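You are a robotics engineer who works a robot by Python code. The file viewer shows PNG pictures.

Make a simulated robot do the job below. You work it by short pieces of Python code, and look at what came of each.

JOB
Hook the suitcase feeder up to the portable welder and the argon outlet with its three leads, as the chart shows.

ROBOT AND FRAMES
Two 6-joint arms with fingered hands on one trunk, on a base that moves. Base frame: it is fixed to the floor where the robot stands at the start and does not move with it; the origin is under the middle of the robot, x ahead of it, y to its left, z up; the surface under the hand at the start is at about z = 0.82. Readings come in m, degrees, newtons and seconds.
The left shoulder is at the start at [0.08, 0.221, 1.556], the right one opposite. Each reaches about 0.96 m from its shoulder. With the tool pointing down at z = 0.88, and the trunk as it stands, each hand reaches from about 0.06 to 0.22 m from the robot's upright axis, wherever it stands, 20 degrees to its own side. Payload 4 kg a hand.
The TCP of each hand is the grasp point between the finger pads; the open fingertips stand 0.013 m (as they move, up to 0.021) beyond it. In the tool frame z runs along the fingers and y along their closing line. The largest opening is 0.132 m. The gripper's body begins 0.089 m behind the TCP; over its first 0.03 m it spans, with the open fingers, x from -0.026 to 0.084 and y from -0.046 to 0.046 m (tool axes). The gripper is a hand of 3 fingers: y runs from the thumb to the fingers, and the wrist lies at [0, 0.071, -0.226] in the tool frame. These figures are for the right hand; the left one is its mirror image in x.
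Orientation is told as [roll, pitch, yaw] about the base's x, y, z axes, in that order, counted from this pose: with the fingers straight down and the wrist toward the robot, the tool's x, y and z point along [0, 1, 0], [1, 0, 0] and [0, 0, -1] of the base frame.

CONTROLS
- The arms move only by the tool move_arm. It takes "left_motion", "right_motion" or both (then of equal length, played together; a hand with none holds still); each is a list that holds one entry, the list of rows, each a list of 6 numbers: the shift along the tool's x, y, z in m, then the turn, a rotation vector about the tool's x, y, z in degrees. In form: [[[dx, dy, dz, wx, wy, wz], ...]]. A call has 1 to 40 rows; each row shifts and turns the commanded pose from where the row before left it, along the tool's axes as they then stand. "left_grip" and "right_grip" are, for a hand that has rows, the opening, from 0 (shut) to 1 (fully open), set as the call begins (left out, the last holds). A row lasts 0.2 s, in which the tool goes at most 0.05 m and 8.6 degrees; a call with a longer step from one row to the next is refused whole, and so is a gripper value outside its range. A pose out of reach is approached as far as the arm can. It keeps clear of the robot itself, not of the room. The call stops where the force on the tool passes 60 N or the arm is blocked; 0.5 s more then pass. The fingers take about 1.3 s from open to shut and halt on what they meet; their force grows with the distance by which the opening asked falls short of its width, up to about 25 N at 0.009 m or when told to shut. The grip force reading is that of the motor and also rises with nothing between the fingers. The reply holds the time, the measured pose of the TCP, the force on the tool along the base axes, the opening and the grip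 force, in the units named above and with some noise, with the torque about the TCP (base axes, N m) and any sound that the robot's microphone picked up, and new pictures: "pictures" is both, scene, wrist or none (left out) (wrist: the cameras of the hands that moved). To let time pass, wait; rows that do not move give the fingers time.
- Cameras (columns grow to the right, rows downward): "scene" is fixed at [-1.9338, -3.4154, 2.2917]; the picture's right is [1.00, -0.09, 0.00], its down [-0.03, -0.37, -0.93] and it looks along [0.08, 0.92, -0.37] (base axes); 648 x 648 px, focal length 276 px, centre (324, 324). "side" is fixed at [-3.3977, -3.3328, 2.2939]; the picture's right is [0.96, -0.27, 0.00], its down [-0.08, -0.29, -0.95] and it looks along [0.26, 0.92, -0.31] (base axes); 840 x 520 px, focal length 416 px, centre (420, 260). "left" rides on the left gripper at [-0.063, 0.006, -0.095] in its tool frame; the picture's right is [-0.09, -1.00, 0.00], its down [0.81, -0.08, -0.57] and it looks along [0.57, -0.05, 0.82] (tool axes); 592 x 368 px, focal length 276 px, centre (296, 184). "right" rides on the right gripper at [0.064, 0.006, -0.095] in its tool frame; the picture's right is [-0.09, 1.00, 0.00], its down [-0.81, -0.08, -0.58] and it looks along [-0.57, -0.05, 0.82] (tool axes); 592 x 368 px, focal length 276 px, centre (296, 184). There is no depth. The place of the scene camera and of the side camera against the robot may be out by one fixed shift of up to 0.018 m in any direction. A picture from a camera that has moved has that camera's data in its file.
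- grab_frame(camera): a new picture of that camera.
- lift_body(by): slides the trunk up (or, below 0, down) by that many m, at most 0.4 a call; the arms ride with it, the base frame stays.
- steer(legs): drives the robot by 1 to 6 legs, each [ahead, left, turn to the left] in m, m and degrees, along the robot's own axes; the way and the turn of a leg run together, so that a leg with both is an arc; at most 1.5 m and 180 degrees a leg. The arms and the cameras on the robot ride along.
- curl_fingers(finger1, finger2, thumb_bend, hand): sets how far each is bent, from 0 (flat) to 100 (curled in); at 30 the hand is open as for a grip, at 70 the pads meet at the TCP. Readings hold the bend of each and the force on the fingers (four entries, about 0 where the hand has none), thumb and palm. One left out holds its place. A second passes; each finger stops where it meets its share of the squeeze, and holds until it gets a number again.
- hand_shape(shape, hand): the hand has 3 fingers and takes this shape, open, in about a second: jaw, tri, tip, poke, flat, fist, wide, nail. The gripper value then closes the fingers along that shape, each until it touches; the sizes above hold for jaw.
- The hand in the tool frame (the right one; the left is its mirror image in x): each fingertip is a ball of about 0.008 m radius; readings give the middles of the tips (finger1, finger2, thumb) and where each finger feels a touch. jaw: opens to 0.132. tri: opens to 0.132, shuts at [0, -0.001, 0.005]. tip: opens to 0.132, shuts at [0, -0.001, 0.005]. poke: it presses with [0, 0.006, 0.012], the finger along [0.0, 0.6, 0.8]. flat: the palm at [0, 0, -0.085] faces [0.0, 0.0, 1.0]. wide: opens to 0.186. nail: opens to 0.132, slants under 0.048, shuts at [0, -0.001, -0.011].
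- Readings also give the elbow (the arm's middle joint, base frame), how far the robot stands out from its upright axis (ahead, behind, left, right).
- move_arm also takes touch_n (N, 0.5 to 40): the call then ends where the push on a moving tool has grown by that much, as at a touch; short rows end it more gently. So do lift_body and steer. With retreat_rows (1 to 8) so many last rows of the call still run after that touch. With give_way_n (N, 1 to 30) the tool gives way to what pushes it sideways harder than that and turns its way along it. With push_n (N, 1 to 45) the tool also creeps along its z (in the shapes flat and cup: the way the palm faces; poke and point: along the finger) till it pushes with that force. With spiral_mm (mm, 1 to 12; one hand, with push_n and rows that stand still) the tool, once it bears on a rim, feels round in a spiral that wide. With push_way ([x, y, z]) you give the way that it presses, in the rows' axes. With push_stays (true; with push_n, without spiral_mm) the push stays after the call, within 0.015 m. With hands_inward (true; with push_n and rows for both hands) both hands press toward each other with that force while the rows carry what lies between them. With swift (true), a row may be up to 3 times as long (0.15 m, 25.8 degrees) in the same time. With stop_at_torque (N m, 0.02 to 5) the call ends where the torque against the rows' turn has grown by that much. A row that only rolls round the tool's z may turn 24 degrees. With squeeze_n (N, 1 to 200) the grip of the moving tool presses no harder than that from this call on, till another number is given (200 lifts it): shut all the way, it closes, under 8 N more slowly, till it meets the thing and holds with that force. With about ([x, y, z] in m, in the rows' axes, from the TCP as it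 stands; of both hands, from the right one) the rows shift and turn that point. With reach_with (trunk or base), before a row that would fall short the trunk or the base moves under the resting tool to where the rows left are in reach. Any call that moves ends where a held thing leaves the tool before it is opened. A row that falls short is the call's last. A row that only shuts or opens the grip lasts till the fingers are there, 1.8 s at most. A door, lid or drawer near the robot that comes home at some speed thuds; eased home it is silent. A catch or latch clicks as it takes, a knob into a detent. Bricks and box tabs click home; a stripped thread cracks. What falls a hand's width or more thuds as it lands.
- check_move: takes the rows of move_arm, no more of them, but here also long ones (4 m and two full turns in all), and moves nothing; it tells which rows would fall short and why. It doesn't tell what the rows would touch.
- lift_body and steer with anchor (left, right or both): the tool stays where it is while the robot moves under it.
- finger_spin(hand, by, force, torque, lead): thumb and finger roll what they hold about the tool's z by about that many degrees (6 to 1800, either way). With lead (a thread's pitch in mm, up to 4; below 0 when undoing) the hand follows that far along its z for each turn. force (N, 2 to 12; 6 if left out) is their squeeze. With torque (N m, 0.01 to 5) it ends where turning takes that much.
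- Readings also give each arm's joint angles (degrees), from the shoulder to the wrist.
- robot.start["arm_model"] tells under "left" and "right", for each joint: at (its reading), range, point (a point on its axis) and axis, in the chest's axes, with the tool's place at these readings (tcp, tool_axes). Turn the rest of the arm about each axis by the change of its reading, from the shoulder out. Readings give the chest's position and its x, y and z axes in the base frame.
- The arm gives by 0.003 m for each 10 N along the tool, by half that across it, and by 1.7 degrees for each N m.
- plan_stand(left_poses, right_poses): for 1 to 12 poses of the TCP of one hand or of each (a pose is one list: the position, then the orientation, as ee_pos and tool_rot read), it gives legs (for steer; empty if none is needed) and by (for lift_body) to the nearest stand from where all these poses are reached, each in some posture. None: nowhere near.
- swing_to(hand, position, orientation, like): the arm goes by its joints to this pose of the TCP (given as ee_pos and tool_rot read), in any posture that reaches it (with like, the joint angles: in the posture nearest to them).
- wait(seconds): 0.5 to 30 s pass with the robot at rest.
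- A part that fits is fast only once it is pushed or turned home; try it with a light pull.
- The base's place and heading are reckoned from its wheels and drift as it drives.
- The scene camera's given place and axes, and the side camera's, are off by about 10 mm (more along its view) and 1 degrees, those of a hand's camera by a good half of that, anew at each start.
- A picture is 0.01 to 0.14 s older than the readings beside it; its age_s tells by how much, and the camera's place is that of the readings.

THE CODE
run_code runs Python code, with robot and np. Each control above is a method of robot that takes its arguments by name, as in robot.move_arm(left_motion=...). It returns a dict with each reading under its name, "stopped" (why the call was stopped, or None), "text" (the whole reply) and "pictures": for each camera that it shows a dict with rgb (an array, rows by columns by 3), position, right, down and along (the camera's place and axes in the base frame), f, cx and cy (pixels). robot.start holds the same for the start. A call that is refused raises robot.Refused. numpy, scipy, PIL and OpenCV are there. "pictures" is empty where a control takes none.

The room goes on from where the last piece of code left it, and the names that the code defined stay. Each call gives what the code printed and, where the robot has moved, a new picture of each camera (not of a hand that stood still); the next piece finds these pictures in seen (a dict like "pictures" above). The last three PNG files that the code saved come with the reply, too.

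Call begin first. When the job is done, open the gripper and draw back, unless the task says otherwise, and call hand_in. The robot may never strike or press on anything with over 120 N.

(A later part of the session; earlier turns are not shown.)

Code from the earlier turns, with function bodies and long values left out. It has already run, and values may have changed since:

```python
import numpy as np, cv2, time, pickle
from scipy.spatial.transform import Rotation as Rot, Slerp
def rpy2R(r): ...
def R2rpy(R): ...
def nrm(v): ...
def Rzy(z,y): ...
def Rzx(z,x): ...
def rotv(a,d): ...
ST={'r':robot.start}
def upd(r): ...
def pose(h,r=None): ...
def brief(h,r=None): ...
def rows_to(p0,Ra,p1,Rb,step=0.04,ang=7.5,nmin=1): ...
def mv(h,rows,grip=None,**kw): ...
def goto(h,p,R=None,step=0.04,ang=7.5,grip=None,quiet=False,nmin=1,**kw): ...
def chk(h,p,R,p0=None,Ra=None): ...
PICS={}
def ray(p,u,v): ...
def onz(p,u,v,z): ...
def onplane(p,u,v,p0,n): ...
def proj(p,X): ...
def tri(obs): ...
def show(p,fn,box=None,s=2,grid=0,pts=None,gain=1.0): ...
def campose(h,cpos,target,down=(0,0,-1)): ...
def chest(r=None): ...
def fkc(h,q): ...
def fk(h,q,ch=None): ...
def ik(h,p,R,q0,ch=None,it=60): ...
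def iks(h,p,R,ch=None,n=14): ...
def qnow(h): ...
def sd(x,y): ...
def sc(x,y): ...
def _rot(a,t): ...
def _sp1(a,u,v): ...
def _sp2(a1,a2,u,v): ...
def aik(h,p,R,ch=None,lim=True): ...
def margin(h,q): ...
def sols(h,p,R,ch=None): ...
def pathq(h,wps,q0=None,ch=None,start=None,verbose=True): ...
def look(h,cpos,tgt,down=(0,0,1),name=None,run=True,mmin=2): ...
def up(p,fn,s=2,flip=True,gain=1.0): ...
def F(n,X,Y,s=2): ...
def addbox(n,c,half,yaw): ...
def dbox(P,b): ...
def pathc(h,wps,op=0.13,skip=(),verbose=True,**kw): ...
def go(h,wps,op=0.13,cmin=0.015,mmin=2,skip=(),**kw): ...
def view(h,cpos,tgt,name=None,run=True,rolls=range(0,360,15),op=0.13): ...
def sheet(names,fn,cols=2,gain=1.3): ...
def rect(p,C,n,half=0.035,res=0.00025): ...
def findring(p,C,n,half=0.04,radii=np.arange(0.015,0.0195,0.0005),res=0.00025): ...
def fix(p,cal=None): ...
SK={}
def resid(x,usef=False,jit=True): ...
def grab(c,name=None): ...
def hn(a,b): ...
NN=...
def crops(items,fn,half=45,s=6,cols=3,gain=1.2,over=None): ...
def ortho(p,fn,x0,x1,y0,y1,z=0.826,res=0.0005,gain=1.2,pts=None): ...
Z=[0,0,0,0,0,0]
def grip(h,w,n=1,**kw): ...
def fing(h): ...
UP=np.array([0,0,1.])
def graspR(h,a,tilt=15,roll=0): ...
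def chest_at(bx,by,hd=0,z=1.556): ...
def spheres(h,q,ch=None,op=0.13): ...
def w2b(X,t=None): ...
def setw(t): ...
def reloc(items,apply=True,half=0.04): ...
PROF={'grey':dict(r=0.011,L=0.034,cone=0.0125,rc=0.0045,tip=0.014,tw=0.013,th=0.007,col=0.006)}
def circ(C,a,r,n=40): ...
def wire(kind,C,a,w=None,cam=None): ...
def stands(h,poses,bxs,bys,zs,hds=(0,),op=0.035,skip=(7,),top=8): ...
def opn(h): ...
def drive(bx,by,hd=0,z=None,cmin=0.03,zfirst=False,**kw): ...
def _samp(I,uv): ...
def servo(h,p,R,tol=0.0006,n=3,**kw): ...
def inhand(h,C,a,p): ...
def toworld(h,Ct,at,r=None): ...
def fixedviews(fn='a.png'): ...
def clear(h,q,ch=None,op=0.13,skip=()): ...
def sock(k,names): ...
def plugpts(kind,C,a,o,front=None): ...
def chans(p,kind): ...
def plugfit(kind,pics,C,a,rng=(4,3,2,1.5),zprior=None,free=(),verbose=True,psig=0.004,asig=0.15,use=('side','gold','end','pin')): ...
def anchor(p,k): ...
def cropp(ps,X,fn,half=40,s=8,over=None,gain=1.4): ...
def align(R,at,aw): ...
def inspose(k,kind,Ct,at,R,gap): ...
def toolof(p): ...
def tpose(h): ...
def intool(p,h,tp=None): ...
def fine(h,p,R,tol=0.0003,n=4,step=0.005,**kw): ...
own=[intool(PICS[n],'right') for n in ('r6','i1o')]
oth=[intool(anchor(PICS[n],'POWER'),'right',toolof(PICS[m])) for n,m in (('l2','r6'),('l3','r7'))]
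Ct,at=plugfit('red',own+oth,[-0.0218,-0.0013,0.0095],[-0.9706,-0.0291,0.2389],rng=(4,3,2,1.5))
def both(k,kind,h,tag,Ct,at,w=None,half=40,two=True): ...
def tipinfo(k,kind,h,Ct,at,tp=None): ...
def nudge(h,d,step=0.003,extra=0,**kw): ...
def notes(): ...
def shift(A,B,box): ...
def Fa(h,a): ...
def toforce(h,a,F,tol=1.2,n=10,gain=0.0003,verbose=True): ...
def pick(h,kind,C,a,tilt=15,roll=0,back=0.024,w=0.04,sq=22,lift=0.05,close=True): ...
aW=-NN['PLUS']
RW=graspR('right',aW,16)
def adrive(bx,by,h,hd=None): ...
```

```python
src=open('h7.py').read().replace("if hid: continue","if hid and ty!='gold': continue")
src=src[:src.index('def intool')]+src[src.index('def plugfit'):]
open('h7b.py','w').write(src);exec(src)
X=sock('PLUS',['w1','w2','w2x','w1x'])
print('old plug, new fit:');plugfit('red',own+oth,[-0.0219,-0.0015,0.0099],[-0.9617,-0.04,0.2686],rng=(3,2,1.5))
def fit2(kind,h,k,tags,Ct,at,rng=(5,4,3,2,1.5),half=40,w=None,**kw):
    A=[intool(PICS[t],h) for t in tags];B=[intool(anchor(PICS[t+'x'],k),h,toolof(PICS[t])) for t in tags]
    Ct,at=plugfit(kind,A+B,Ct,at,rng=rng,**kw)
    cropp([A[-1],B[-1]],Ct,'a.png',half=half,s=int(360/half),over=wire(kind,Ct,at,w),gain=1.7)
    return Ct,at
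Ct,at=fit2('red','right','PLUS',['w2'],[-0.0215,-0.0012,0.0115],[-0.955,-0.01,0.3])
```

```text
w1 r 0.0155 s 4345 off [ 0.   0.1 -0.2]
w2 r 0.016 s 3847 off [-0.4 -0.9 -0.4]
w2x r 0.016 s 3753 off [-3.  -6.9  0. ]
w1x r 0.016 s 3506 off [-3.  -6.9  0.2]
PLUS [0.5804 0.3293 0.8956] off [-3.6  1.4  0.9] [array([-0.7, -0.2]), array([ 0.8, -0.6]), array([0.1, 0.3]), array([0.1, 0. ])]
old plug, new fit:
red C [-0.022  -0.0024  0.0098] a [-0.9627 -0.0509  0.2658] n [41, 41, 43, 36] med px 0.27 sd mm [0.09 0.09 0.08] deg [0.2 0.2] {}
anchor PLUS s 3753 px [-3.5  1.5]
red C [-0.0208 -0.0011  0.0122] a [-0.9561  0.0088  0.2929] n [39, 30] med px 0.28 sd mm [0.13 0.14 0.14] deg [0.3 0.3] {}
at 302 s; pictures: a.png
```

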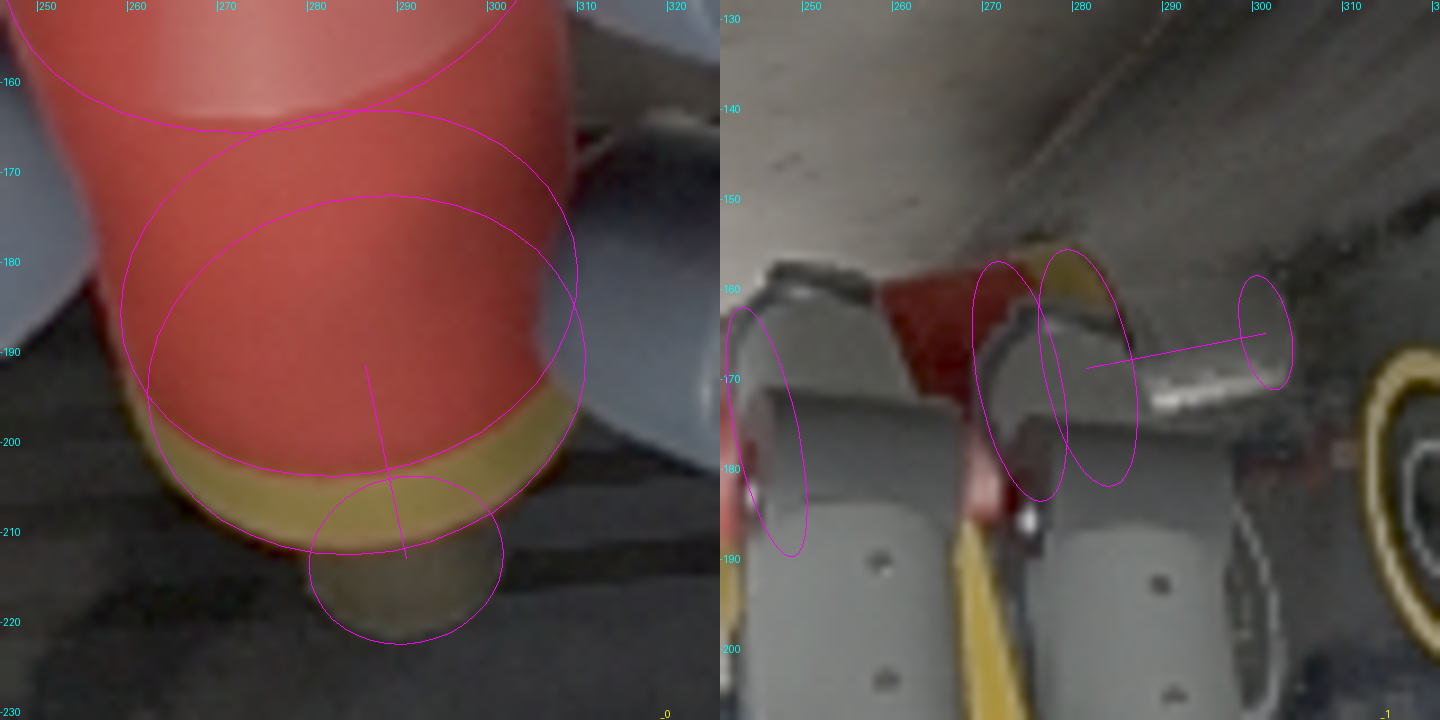

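```python
SK['PLUS']=X
Ct,at=fit2('red','right','PLUS',['w2'],Ct,at)
aW=-NN['PLUS']
p_,R_=inspose('PLUS','red',Ct,at,graspR('right',aW,16),0.005);print(p_,R2rpy(R_))
def apose(h):
    a,A=pose(h);b,B=tpose(h);return (a+b)/2,Rot.from_matrix([A,B]).mean().as_matrix()
def place(h,p,R,step=0.008,**kw):
    pp,RR=apose(h);r=mv(h,rows_to(pp,RR,p,R,step,3)+[Z],**kw);notes();return r
place('right',p_-aW*0.008,R_);place('right',p_,R_,step=0.003,touch_n=4)
both('PLUS','red','right','j1',Ct,at)
```

```text
anchor PLUS s 3758 px [-0.3 -0.2]
red C [-0.0187 -0.001   0.0101] a [-0.9479  0.0119  0.3184] n [43, 29] med px 0.24 sd mm [0.11 0.13 0.11] deg [0.4 0.3] {}
[0.5385 0.3491 0.8992] [-18.5684  -0.0153  65.584 ]
tip: depth -5.5 left -0.4 up 0.4 mm; angle left -0.3 up -0.0 F [-1.4, 0.1, -1.0] T [0.0, -0.01, 0.05]
at 304 s; pictures: scene, right, side, a.png, b.png
```

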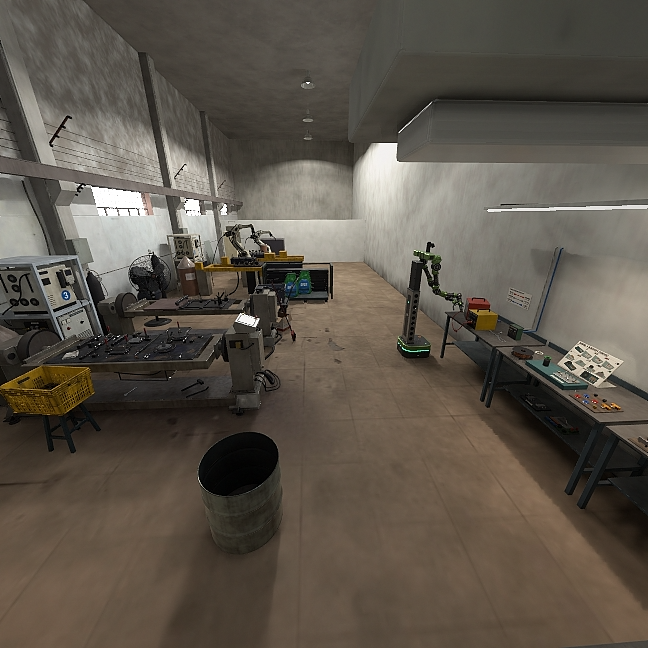

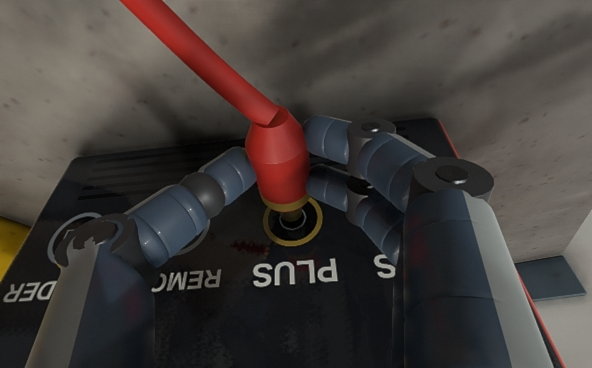

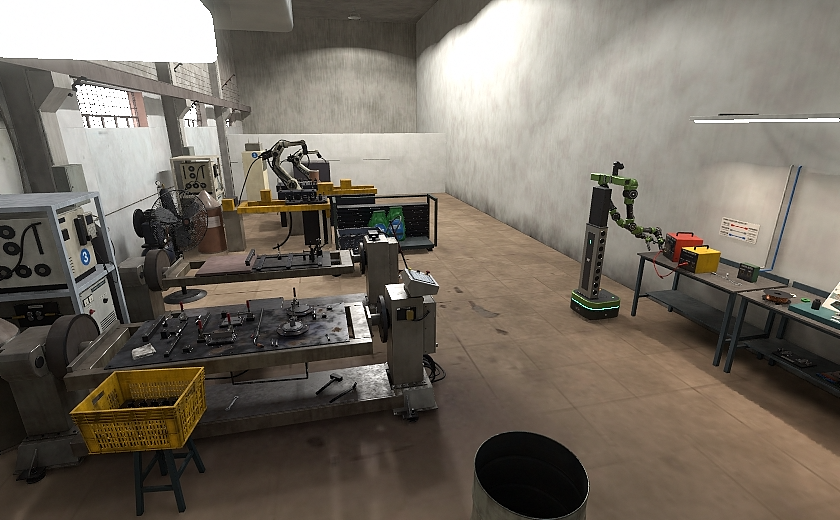

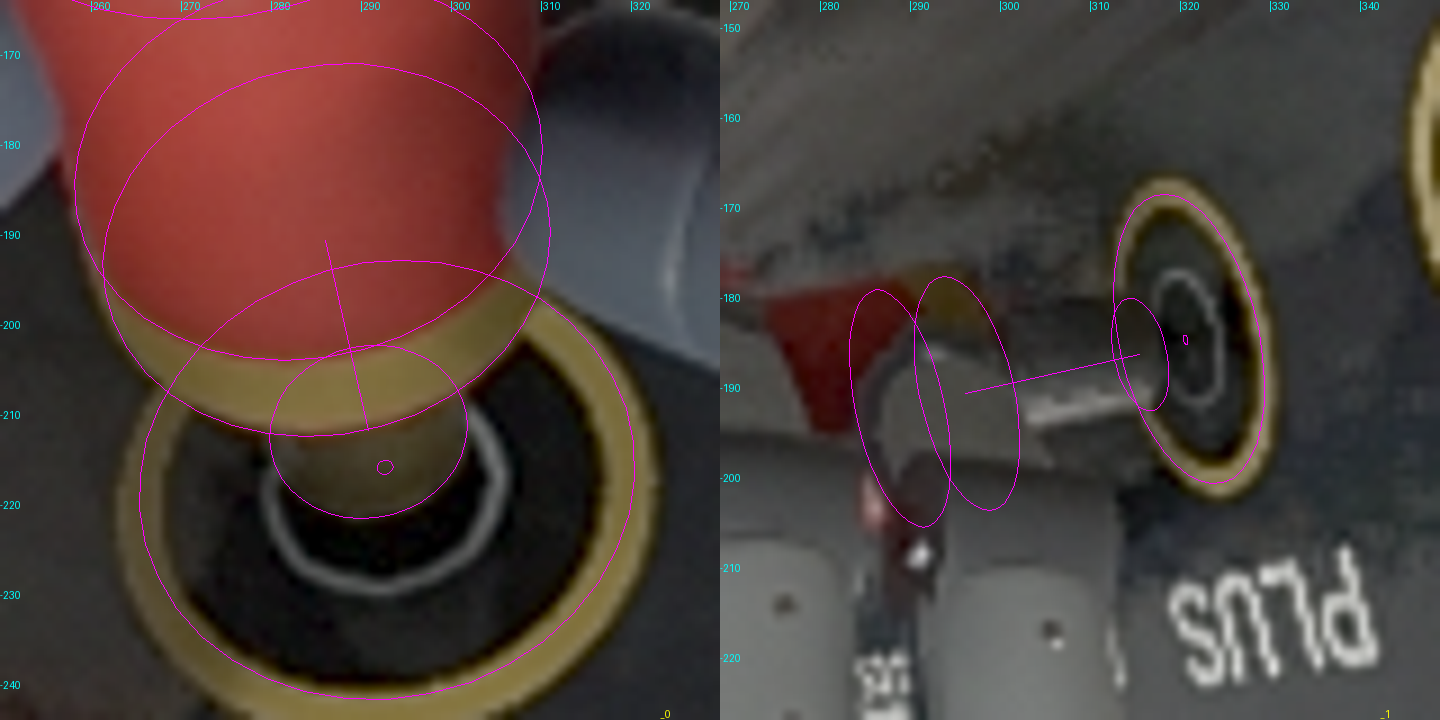

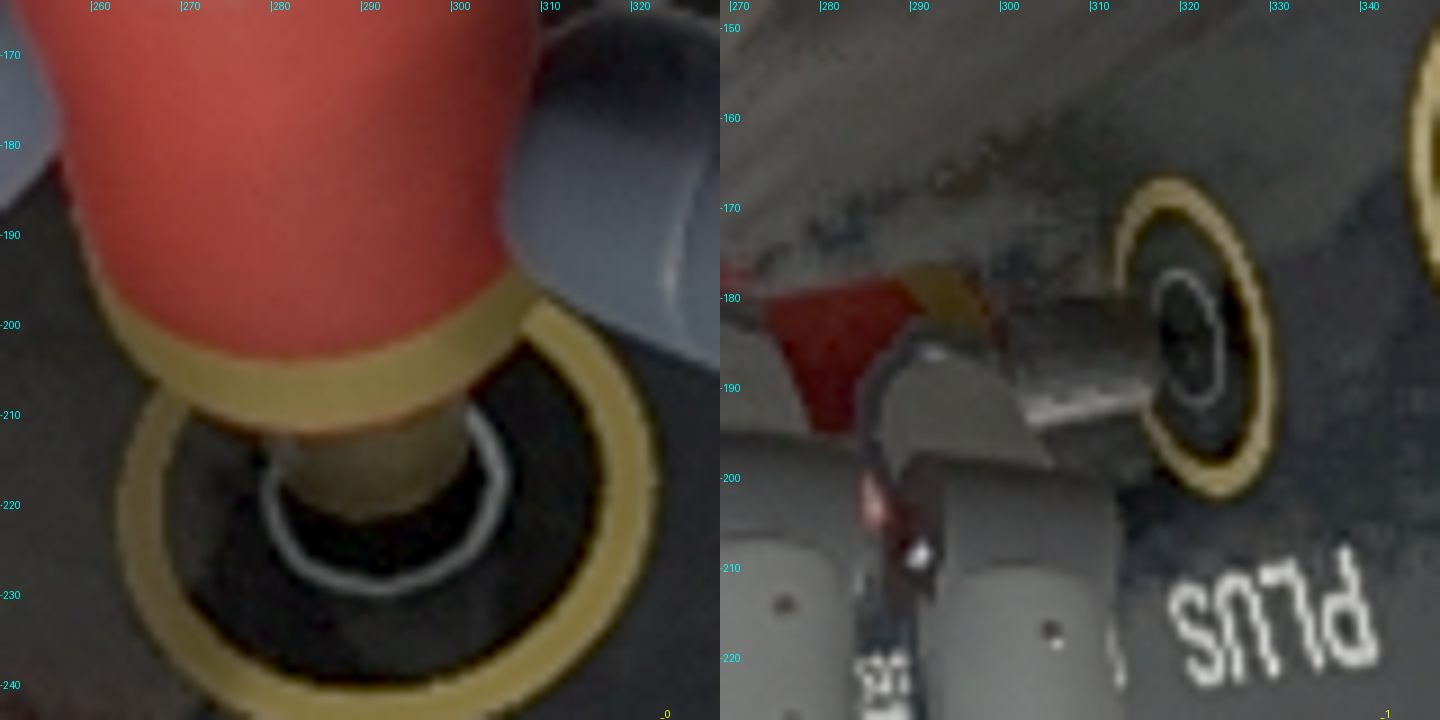

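```python
def push_home(h,k,kind,Ct,at,Fmax=20,maxn=16,step=0.002,lat=True):
    a=-NN[k];heard=False
    for i in range(maxn):
        r=nudge(h,a*(step if Fa(h,a)<13 else 0.001),step=0.001,extra=3);notes();heard|='heard' in r['text']
        d=tipinfo(k,kind,h,Ct,at)
        if Fa(h,a)>Fmax: break
        F=np.array(r[h+'_contact_force'])-[0,0,-1.0];Fl=F-a*(F@a)
        if lat and np.linalg.norm(Fl)>3: nudge(h,np.clip(Fl*0.00012,-0.0006,0.0006))
    return heard
nudge('right',np.cross(UP,aW)*0.0003)
r=nudge('right',aW*0.012,step=0.001,touch_n=5);notes();d=tipinfo('PLUS','red','right',Ct,at)
if d>0.003: print('snap',push_home('right','PLUS','red',Ct,at))
fing('right');both('PLUS','red','right','j2',Ct,at,two=False)
```

```text
tip: depth 5.4 left 0.1 up -0.7 mm; angle left -0.2 up 0.0 F [-1.9, -0.6, -1.2] T [0.01, 0.01, -0.05]
tip: depth 6.9 left -2.2 up -0.6 mm; angle left -0.2 up -0.1 F [-4.0, 1.1, 0.2] T [0.01, -0.04, 0.0]
tip: depth 7.8 left -1.1 up 0.3 mm; angle left -0.2 up -0.2 F [-6.5, 1.5, 0.0] T [-0.02, 0.01, 0.03]
tip: depth 10.2 left -0.7 up -0.1 mm; angle left -0.2 up -0.3 F [-6.2, 1.4, 0.8] T [-0.01, 0.02, -0.05]
tip: depth 12.2 left -1.3 up -0.0 mm; angle left -0.3 up -0.2 F [-7.4, 1.3, 1.1] T [-0.01, -0.03, 0.0]
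tip: depth 13.2 left -1.4 up 0.2 mm; angle left -0.2 up -0.3 F [-7.5, 1.3, 2.4] T [-0.02, -0.03, -0.02]
tip: depth 14.2 left -1.6 up 0.4 mm; angle left -0.3 up -0.3 F [-9.6, 2.0, 2.0] T [0.01, 0.0, -0.02]
tip: depth 14.9 left -0.6 up -0.3 mm; angle left -0.2 up -0.6 F [-10.6, 3.1, 0.2] T [0.01, 0.01, 0.01]
tip: depth 15.4 left -0.7 up -0.4 mm; angle left -0.2 up -0.6 F [-12.9, 4.6, 1.3] T [0.03, 0.04, 0.0]
tip: depth 16.7 left -1.2 up 0.6 mm; angle left -0.2 up -0.6 F [-14.2, 4.9, 0.8] T [0.0, 0.02, 0.01]
tip: depth 17.0 left -1.2 up 0.5 mm; angle left -0.2 up -0.6 F [-14.3, 4.7, 1.7] T [0.01, 0.05, 0.08]
tip: depth 16.7 left -1.8 up 0.8 mm; angle left -0.3 up -0.7 F [-16.8, 7.6, 1.9] T [0.06, 0.05, 0.02]
tip: depth 21.6 left -0.5 up 1.1 mm; angle left -0.2 up -0.4 F [-11.1, 3.8, 1.0] T [-0.05, 0.01, 0.02]
['heard: snap']
tip: depth 22.3 left -1.3 up -1.0 mm; angle left -0.2 up -0.5 F [-13.3, 4.2, 1.5] T [0.02, -0.01, 0.03]
tip: depth 22.2 left -1.6 up 0.7 mm; angle left -0.3 up -0.5 F [-13.8, 4.4, 3.2] T [-0.03, 0.0, -0.01]
tip: depth 22.5 left -1.8 up 0.8 mm; angle left -0.2 up -0.6 F [-15.6, 7.7, 4.1] T [0.01, 0.03, 0.04]
tip: depth 22.8 left -1.9 up -0.4 mm; angle left -0.2 up -0.7 F [-15.4, 7.7, 1.2] T [0.02, 0.07, 0.09]
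snap True
right jaw open 0.0221 bend [65.0, 65.0, 63.0] tips [[0.0122, 0.0164, 0.0047], [-0.0119, 0.0151, 0.004], [-0.0001, -0.0192, 0.0033]] ff [11.0, 11.2, 0.1, 0.1, 21.3, 0.1] gf 22.4
    right_touch [[0.011, 0.0107, 0.0038], [-0.0102, 0.0112, 0.0066], [-0.0001, -0.013, 0.0034]]
tip: depth 22.8 left -1.9 up -0.4 mm; angle left -0.2 up -0.7 F [-15.4, 7.7, 1.2] T [0.02, 0.07, 0.09]
at 325 s; pictures: scene, right, side, a.png
```

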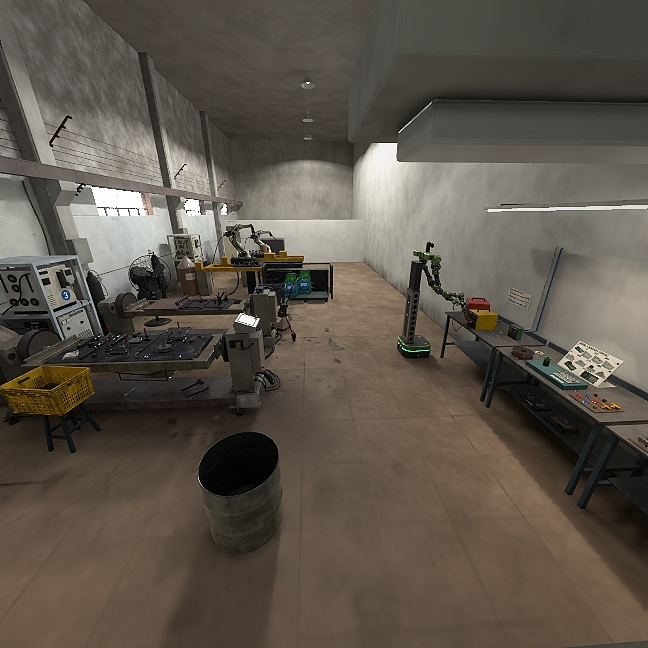

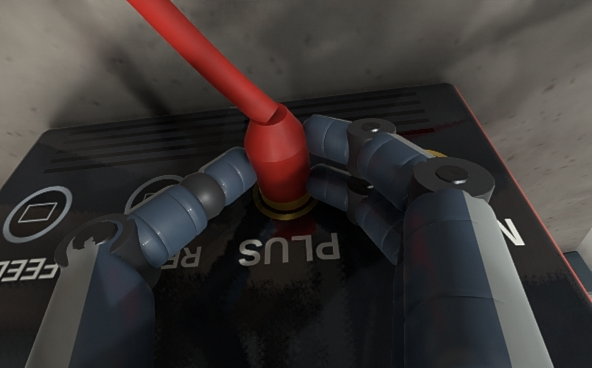

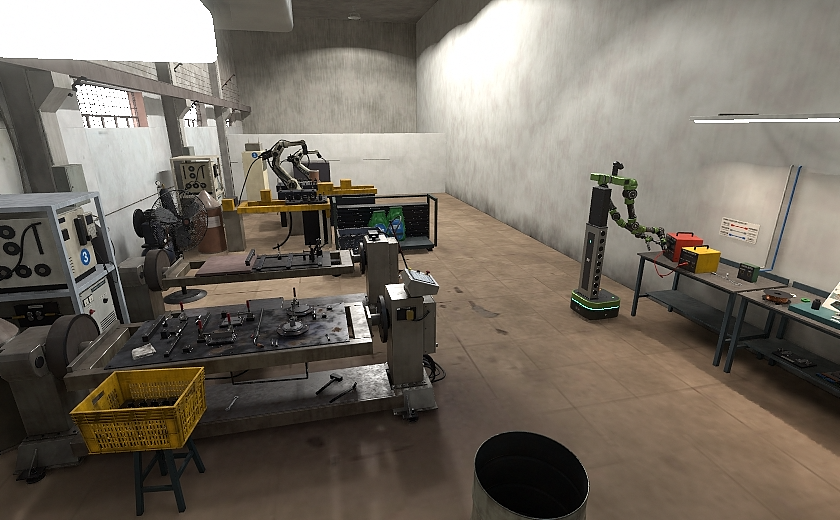

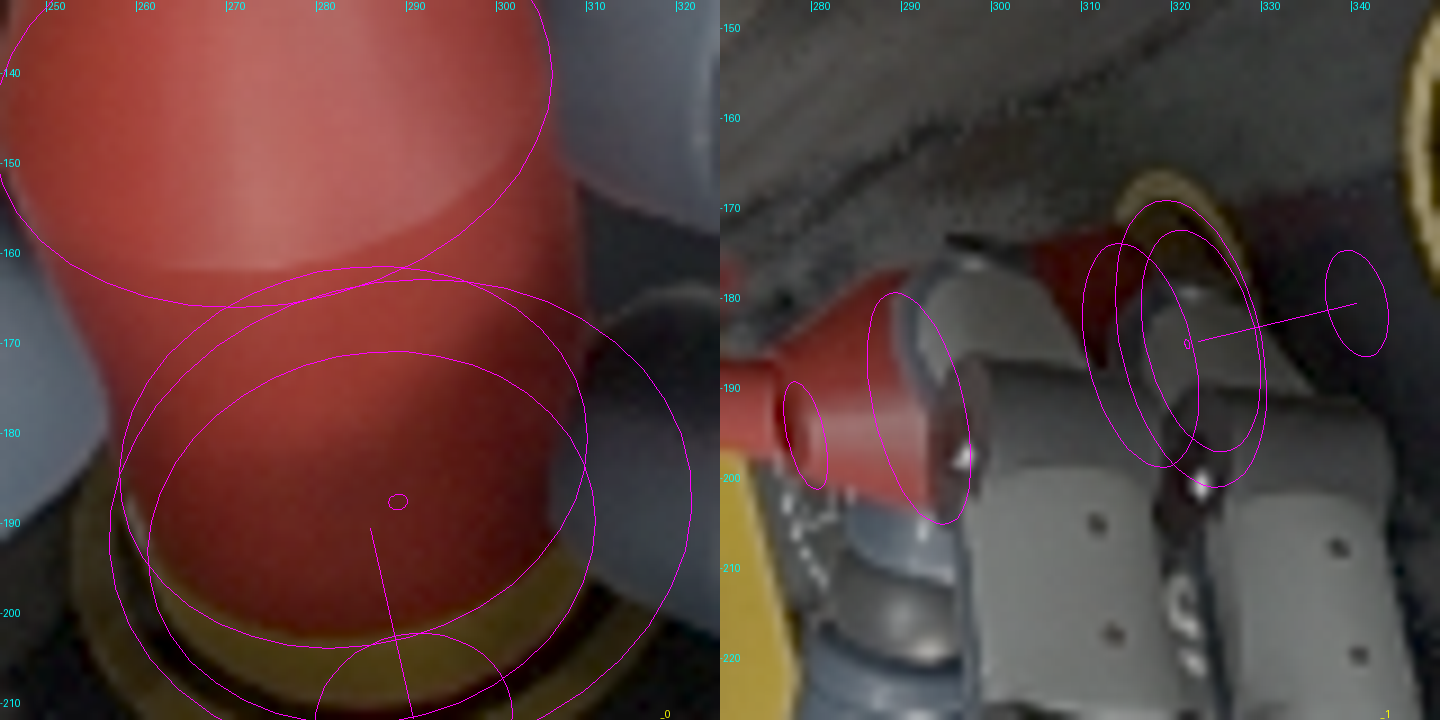

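```python
def finish(h,k,kind,Ct,at,Fmax=20,w=0.042,tag='f',back=0.06):
    a=-NN[k];o='left' if h=='right' else 'right'
    toforce(h,a,Fmax,n=4,tol=1.5,verbose=False);tipinfo(k,kind,h,Ct,at)
    toforce(h,a,0,verbose=False,tol=1.5);tipinfo(k,kind,h,Ct,at)
    toforce(h,a,-4.5,n=3,verbose=False,gain=0.00025);tipinfo(k,kind,h,Ct,at)
    toforce(h,a,6,n=4,verbose=False,tol=2);toforce(h,a,1,verbose=False,tol=1.5);tipinfo(k,kind,h,Ct,at)
    grip(h,w);fing(h)
    if back:
        pp,RR=pose(h);goto(h,pp-RR[:,2]*back-a*0.006,step=0.012,touch_n=5);notes()
    grab(h,tag);grab(o,tag+'x')
    cropp([PICS[tag],PICS[tag+'x']],SK[k]+NN[k]*0.02,'a.png',half=50,s=6,gain=1.6)
finish('right','PLUS','red',Ct,at,tag='d2')
```

```text
tip: depth 23.0 left -1.9 up -0.4 mm; angle left -0.2 up -0.7 F [-18.0, 8.4, 0.9] T [0.04, 0.03, 0.06]
tip: depth 21.8 left -2.1 up 1.1 mm; angle left -0.1 up -0.1 F [-0.8, 0.2, -1.7] T [0.0, 0.01, 0.09]
tip: depth 21.4 left -0.9 up 2.2 mm; angle left -0.1 up 0.1 F [3.2, -4.4, -2.7] T [0.0, 0.0, 0.02]
tip: depth 21.9 left -1.4 up 1.9 mm; angle left -0.2 up -0.1 F [-2.2, -1.2, -2.0] T [-0.01, 0.02, 0.02]
right jaw open 0.0439 bend [58.0, 58.0, 56.0] tips [[0.0121, 0.0287, 0.0049], [-0.0122, 0.0287, 0.0049], [0.0003, -0.0299, 0.0025]] ff [0.1, 0.0, 0.0, 0.0, 0.0, 0.1] gf 0.0
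right t 343.3 pos [0.5402, 0.3468, 0.9597] rot [-18.4, 0.1, 65.5] F [0.0, -0.7, -0.3] T [0.01, 0.02, -0.02] open 0.0437 gf 0.1 q [9.8, 3.4, 0.0, 91.2, -43.3, -90.0, -69.2] stopped None
at 343 s; pictures: scene, right, side, a.png
```

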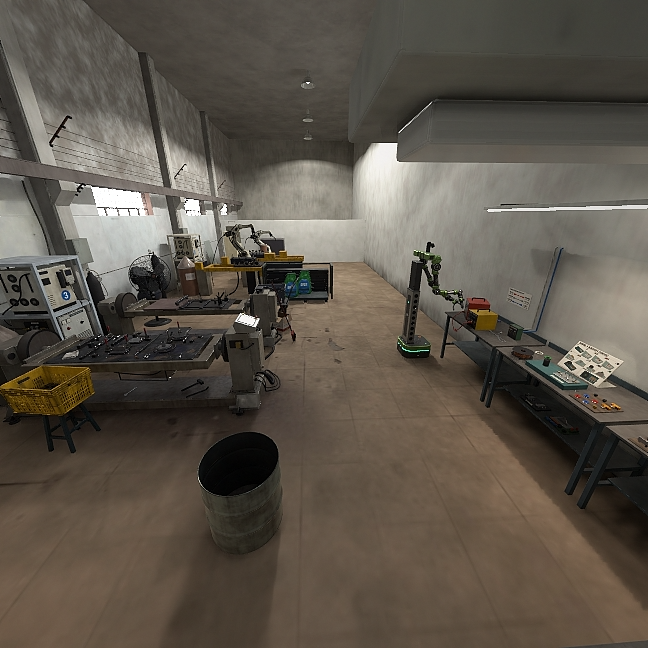

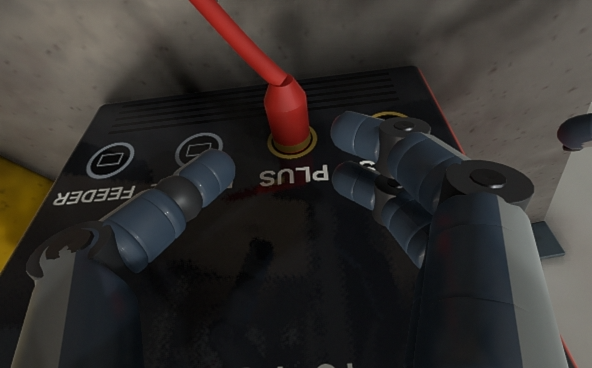

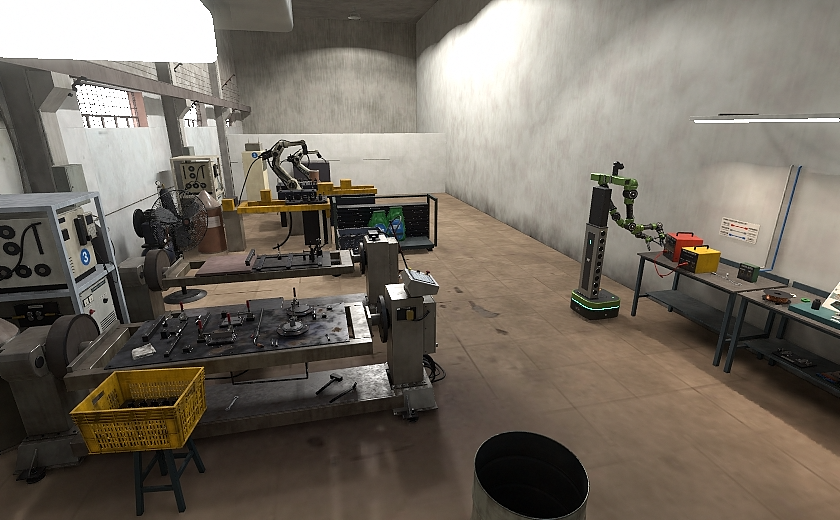

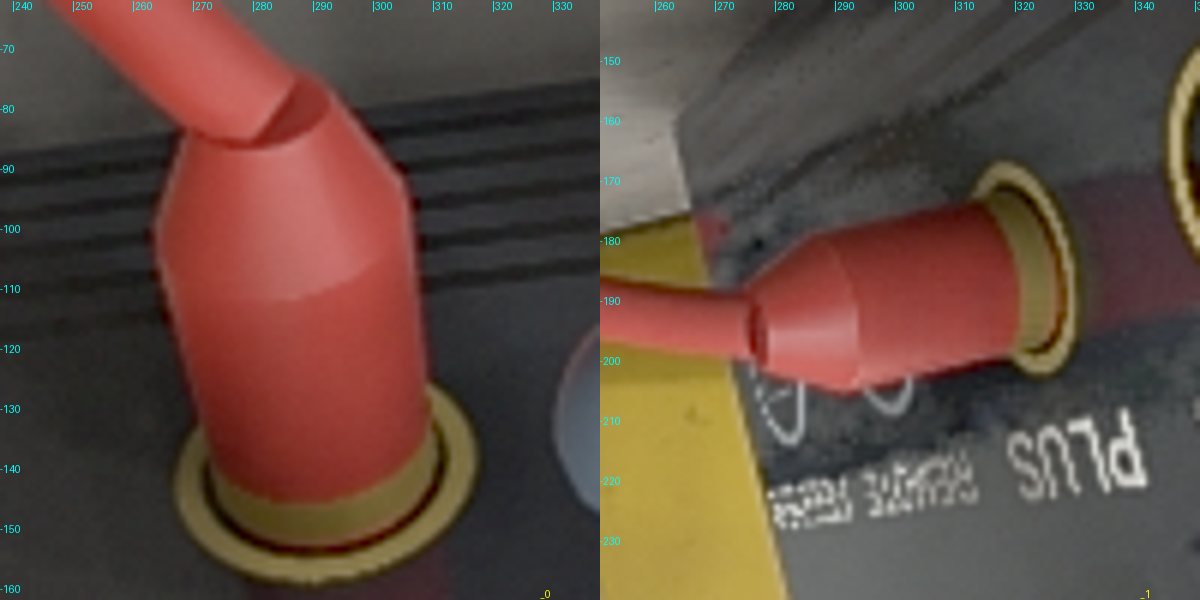

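```python
go('left',[([0.48,0.85,1.0],rpy2R([15,0,-130])),([0.35,1.2,1.05],rpy2R([0,0,-70])),([0.10,1.38,1.05],rpy2R([0,0,-25]))])
go('right',[([0.42,0.36,1.08],graspR('right',[0.95,-0.1,0],15))],op=0.044)
grip('right',0.132)
p=view('right',[0.25,0.36,1.15],[0.45,0.18,0.85],'v1')
p=view('right',[0.20,0.33,0.98],[0.45,0.18,0.85],'v2')
sheet(['v1','v2'],'a.png')
```

```text
seg 0 end q [ -21.  -10.    0.  112.  -34.  -77. -104.] margin 28 maxjump 40
seg 1 end q [  33.   -4.    0.  117.  -39.  -99. -115.] margin 16 maxjump 40
seg 2 end q [  79.    6.    0.  105.  -39.  -97. -115.] margin 16 maxjump 40
margin 16 clear (0.047, 'table', 'tip')
left t 345.9 pos [0.481, 0.8518, 1.0071] rot [15.3, 0.0, -130.1] F [-0.3, 0.2, 0.3] T [-0.01, 0.0, 0.02] open 0.1316 gf 0.0 q [-21.5, -10.1, 0.0, 114.1, -33.5, -77.5, -104.5] stopped None
left t 348.5 pos [0.3511, 1.2047, 1.0482] rot [-0.1, 0.1, -70.4] F [-0.2, 0.2, 0.2] T [-0.01, 0.01, -0.02] open 0.1316 gf 0.1 q [33.7, -4.7, 0.0, 117.2, -38.9, -97.8, -115.7] stopped None
left t 350.8 pos [0.0972, 1.3728, 1.0537] rot [-0.1, 0.0, -24.8] F [0.8, 0.8, 0.2] T [0.0, 0.02, -0.02] open 0.1316 gf 0.0 q [79.9, 5.2, 0.0, 107.0, -38.6, -97.4, -115.9] stopped None
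seg 0 end q [  15.  -13.    0.  129.  -38.  -94. -103.] margin 18 maxjump 5
margin 18 clear (0.048, 'red', 'tip')
right t 353.2 pos [0.4205, 0.3575, 1.0792] rot [-15.3, 0.3, 84.2] F [-0.8, 0.3, 0.2] T [0.01, 0.02, -0.04] open 0.0437 gf 0.1 q [15.5, -13.5, 0.0, 129.2, -37.4, -93.0, -102.9] stopped None
view roll 330 margin 18 clear 0.038 [0.3053 0.309  1.0634] [-0.8054 19.6351 76.9812]
seg 0 end q [  14.  -21.    0.  127.  -60.  -97. -104.] margin 18 maxjump 4
margin 18 clear (0.038, 'column', 'upper')
right t 356.0 pos [0.3047, 0.3107, 1.0655] rot [-0.6, 19.5, 77.1] F [-0.2, -1.3, -0.1] T [0.01, -0.02, -0.02] open 0.1319 gf 0.0 q [14.4, -21.4, 0.0, 128.0, -60.4, -97.5, -104.2] stopped None
view roll 300 margin 21 clear 0.033 [0.2885 0.2748 0.9323] [ -6.1709  53.1481 103.0061]
seg 0 end q [  10.  -31.    0.   91. -107.  -69.  -52.] margin 21 maxjump 7
margin 21 clear (0.033, 'column', 'upper')
right t 358.7 pos [0.289, 0.2748, 0.9296] rot [-6.2, 53.3, 103.1] F [-0.5, -0.7, 0.6] T [-0.04, 0.01, 0.02] open 0.1319 gf 0.0 q [10.8, -31.1, 0.0, 90.2, -108.2, -68.4, -51.0] stopped None
at 359 s; pictures: scene, right, left, side, a.png
```

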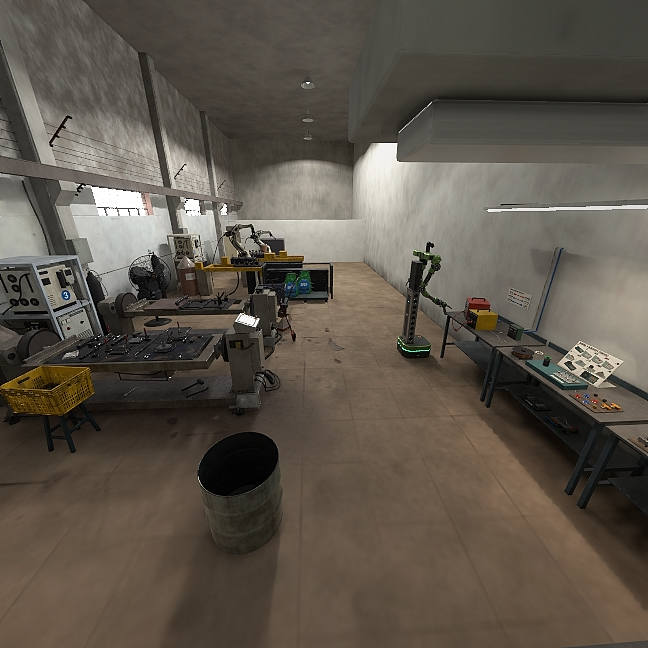

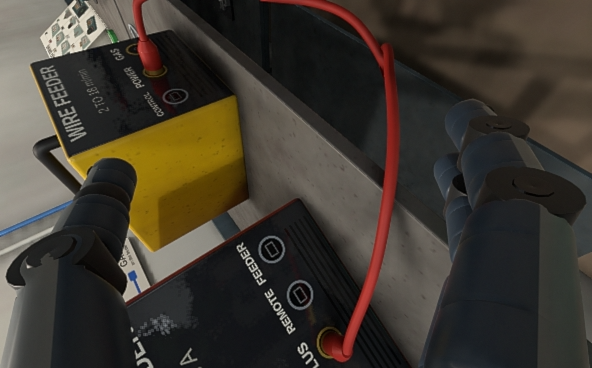

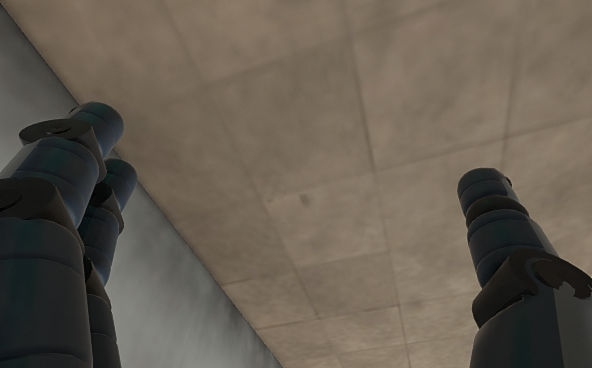

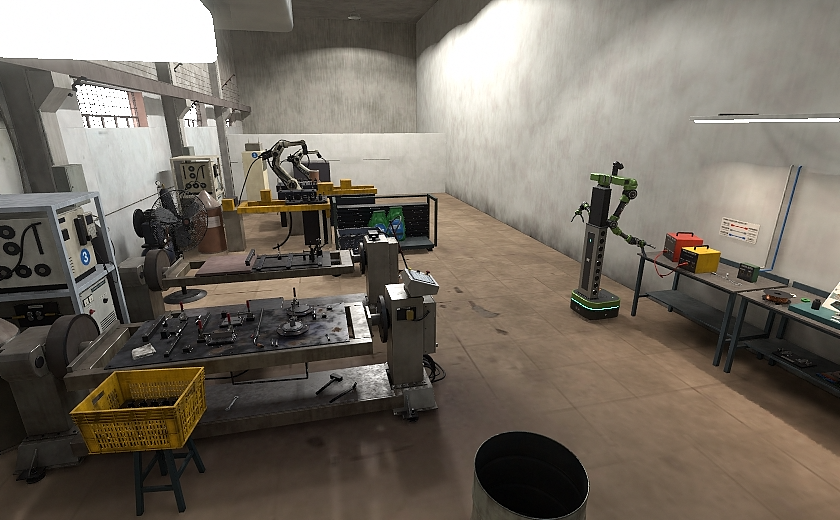

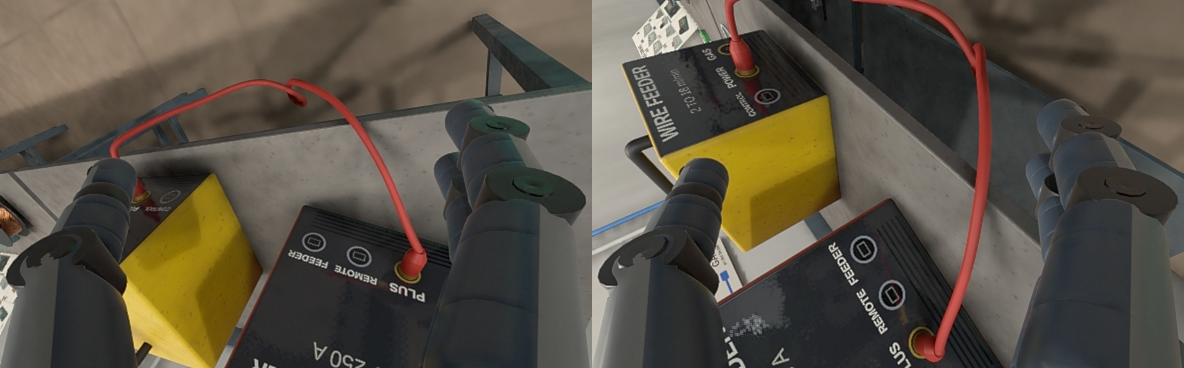

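```python
go('right',[([0.31,0.31,1.07],rpy2R([0,15,80])),([0.50,0.50,1.17],graspR('right',[0.9,0.42,0],15))],cmin=0.01)
drive(-0.2,0.70);drive(-0.2,-0.30);drive(0.08,-0.30)
go('right',[([0.56,-0.52,1.0],rpy2R([-12,0,100]))])
grab('right','rl2');reloc([('rl2',['AIR','ARGON'])],half=0.05)
p=view('right',[0.57,-0.42,1.10],[0.65,-0.34,0.82],'t6')
ortho(p,'a.png',0.50,0.80,-0.55,-0.2,z=0.833,res=0.0003)
```

```text
seg 0 end q [  18.  -20.    0.  130.  -55.  -96. -110.] margin 17 maxjump 7
seg 1 end q [  -5.    1.    0.  132.  -34. -103. -120.] margin 12 maxjump 7
margin 12 clear (0.03, 'column', 'upper')
right t 360.6 pos [0.3092, 0.3102, 1.0701] rot [-0.3, 15.0, 79.6] F [-0.6, -0.3, -0.1] T [0.0, -0.02, 0.02] open 0.1319 gf 0.1 q [18.0, -20.9, 0.0, 130.3, -54.7, -95.5, -109.5] stopped None
right t 363.0 pos [0.4982, 0.5011, 1.1716] rot [-15.0, 0.2, 115.1] F [-0.4, -0.3, 0.4] T [0.0, -0.01, 0.03] open 0.1319 gf 0.1 q [-5.6, 0.3, 0.0, 133.4, -34.1, -103.1, -120.4] stopped None
drive clear (9,)
base [-0.2, 0.7002, 1.3] None
drive clear (9,)
base [-0.195, -0.2893, 2.2] None
drive clear (9,)
base [0.0829, -0.2973, -0.5] None
seg 0 end q [-10.  -5.   0. 108. -40. -91. -91.] margin 15 maxjump 4
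margin 15 clear (0.103, 'column', 'upper')
right t 375.6 pos [0.563, -0.5178, 1.0023] rot [-12.1, 0.2, 100.0] F [0.6, 0.9, -0.1] T [0.0, -0.04, 0.03] open 0.1319 gf 0.0 q [-10.8, -5.3, 0.0, 109.0, -40.2, -91.3, -90.9] stopped None
rl2 AIR r 0.015 s 3901 off mm [ 0.5 15.9 11.8]
rl2 ARGON r 0.015 s 3890 off mm [ 0.3 11.7 10.6]
world shift mm [15.8957 23.1118] deg 0.9491101161764742 res px [-0.1 -0.3  0.1  0.3]
view roll 0 margin 23 clear 0.082 [ 0.599  -0.3909  0.9929] [ 13.0598  -1.2517 140.2348]
seg 0 end q [ -27.   14.    0.   85.  -40.  -91. -123.] margin 23 maxjump 3
margin 23 clear (0.082, 'grn', 'tip')
right t 377.7 pos [0.5971, -0.3926, 0.9924] rot [13.0, -1.2, 140.2] F [0.5, 0.1, -0.3] T [-0.02, 0.01, -0.02] open 0.1319 gf 0.0 q [-26.9, 12.5, 0.0, 86.7, -40.0, -91.4, -122.6] stopped None
at 378 s; pictures: scene, right, left, side, a.png
```

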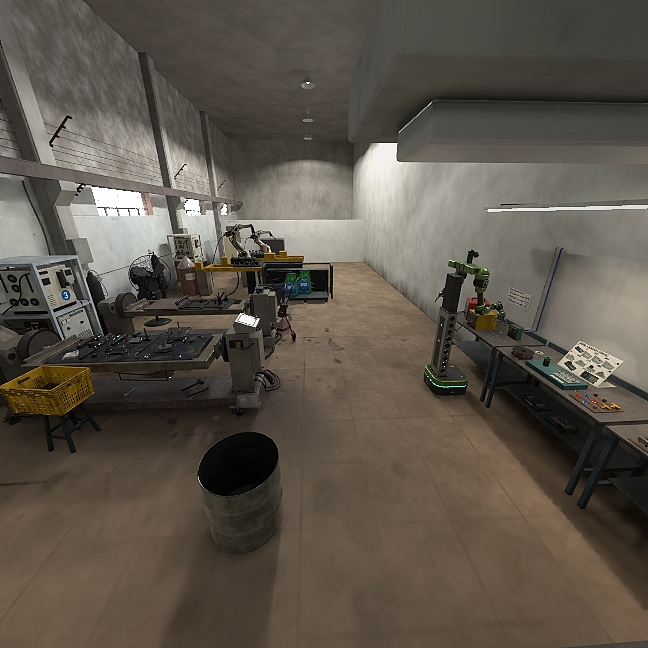

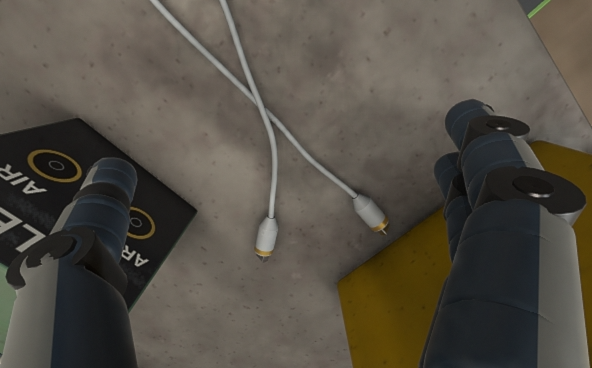

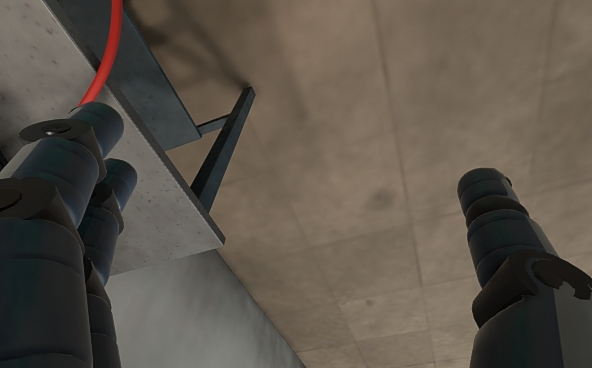

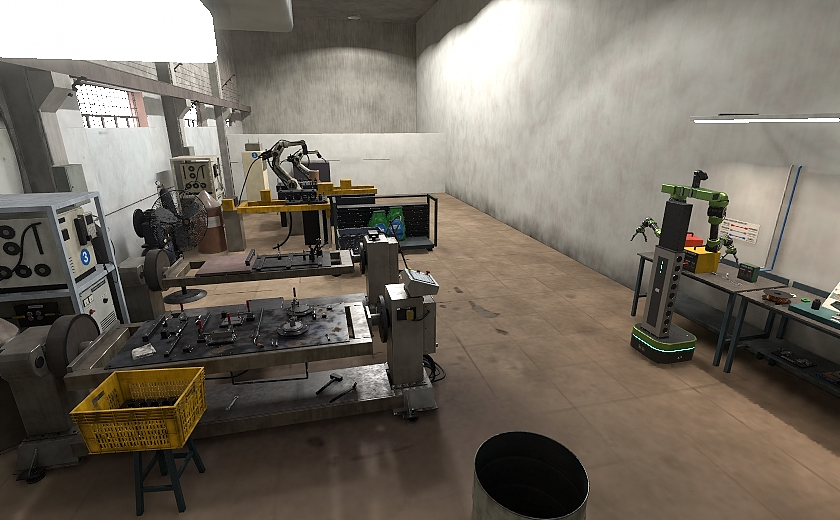

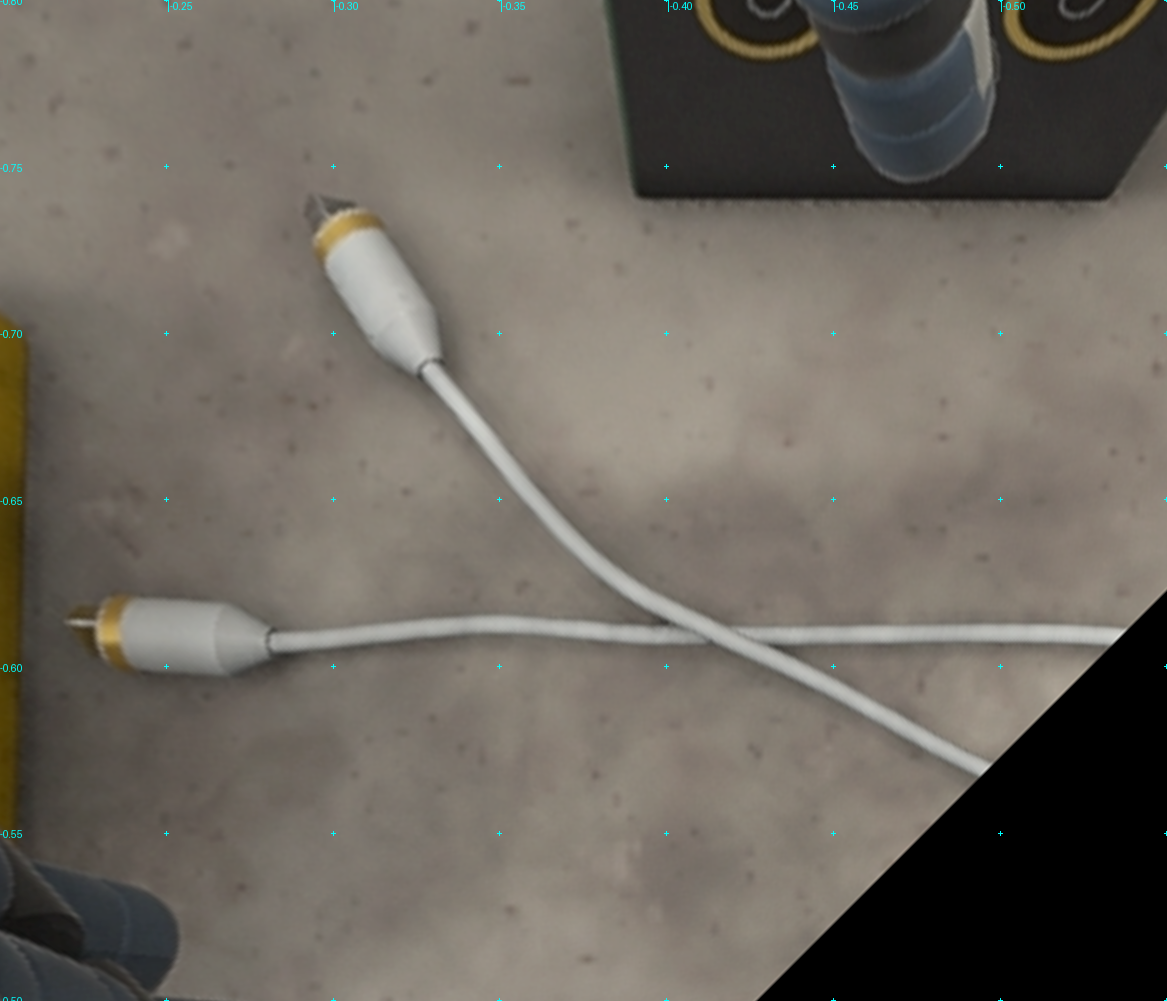

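```python
PROF['grey'].update(r=0.011,col=0.007,L=0.0335,cone=0.0122,rc=0.0045,tip=0.014)
CA,aA=plugfit('grey',[PICS['t6']],[0.728,-0.304,0.833],[0.83,0.55,0],zprior=0.832,rng=(5,3,2,1.5))
CB,aB=plugfit('grey',[PICS['t6']],[0.610,-0.234,0.833],[0.05,1,0],zprior=0.832,rng=(5,3,2,1.5))
grip('right',0.07)
lfA=np.cross(UP,aA)
names=[]
for i,(d,al) in enumerate([(0.0,-0.02),(0.07,-0.02),(-0.06,-0.03)]):
    p=view('right',CA+lfA*d+aA*al+UP*0.175,CA,'ga%d'%i,op=0.07)
    if p is not None: names.append('ga%d'%i)
crops([(n,CA) for n in names],'a.png',half=30,s=8,gain=1.3)
```

```text
grey C [ 0.7329 -0.3007  0.8227] a [ 0.8433  0.5375 -0.0025] n [49] med px 0.09 sd mm [1.15 0.81 1.77] deg [0.6 0.8] {}
grey C [ 0.6117 -0.2321  0.8247] a [ 0.0657  0.9978 -0.0034] n [56] med px 0.13 sd mm [0.37 1.14 1.7 ] deg [0.6 0.8] {}
no view
view roll 60 margin 10 clear 0.028 [ 0.712  -0.2797  0.8915] [ 21.5186 -21.5107  -4.228 ]
seg 0 end q [-17.  37.   0.  30.  23. -82.   3.] margin 10 maxjump 4
margin 10 clear (0.028, 'yel', 'cam')
right t 384.6 pos [0.7104, -0.2792, 0.8893] rot [21.4, -21.2, -4.3] F [0.3, 0.0, 0.4] T [0.0, 0.01, -0.02] open 0.0701 gf 0.0 q [-16.9, 35.1, 0.0, 33.7, 22.7, -83.0, 3.8] stopped None
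no view
at 385 s; pictures: scene, right, side, a.png
```

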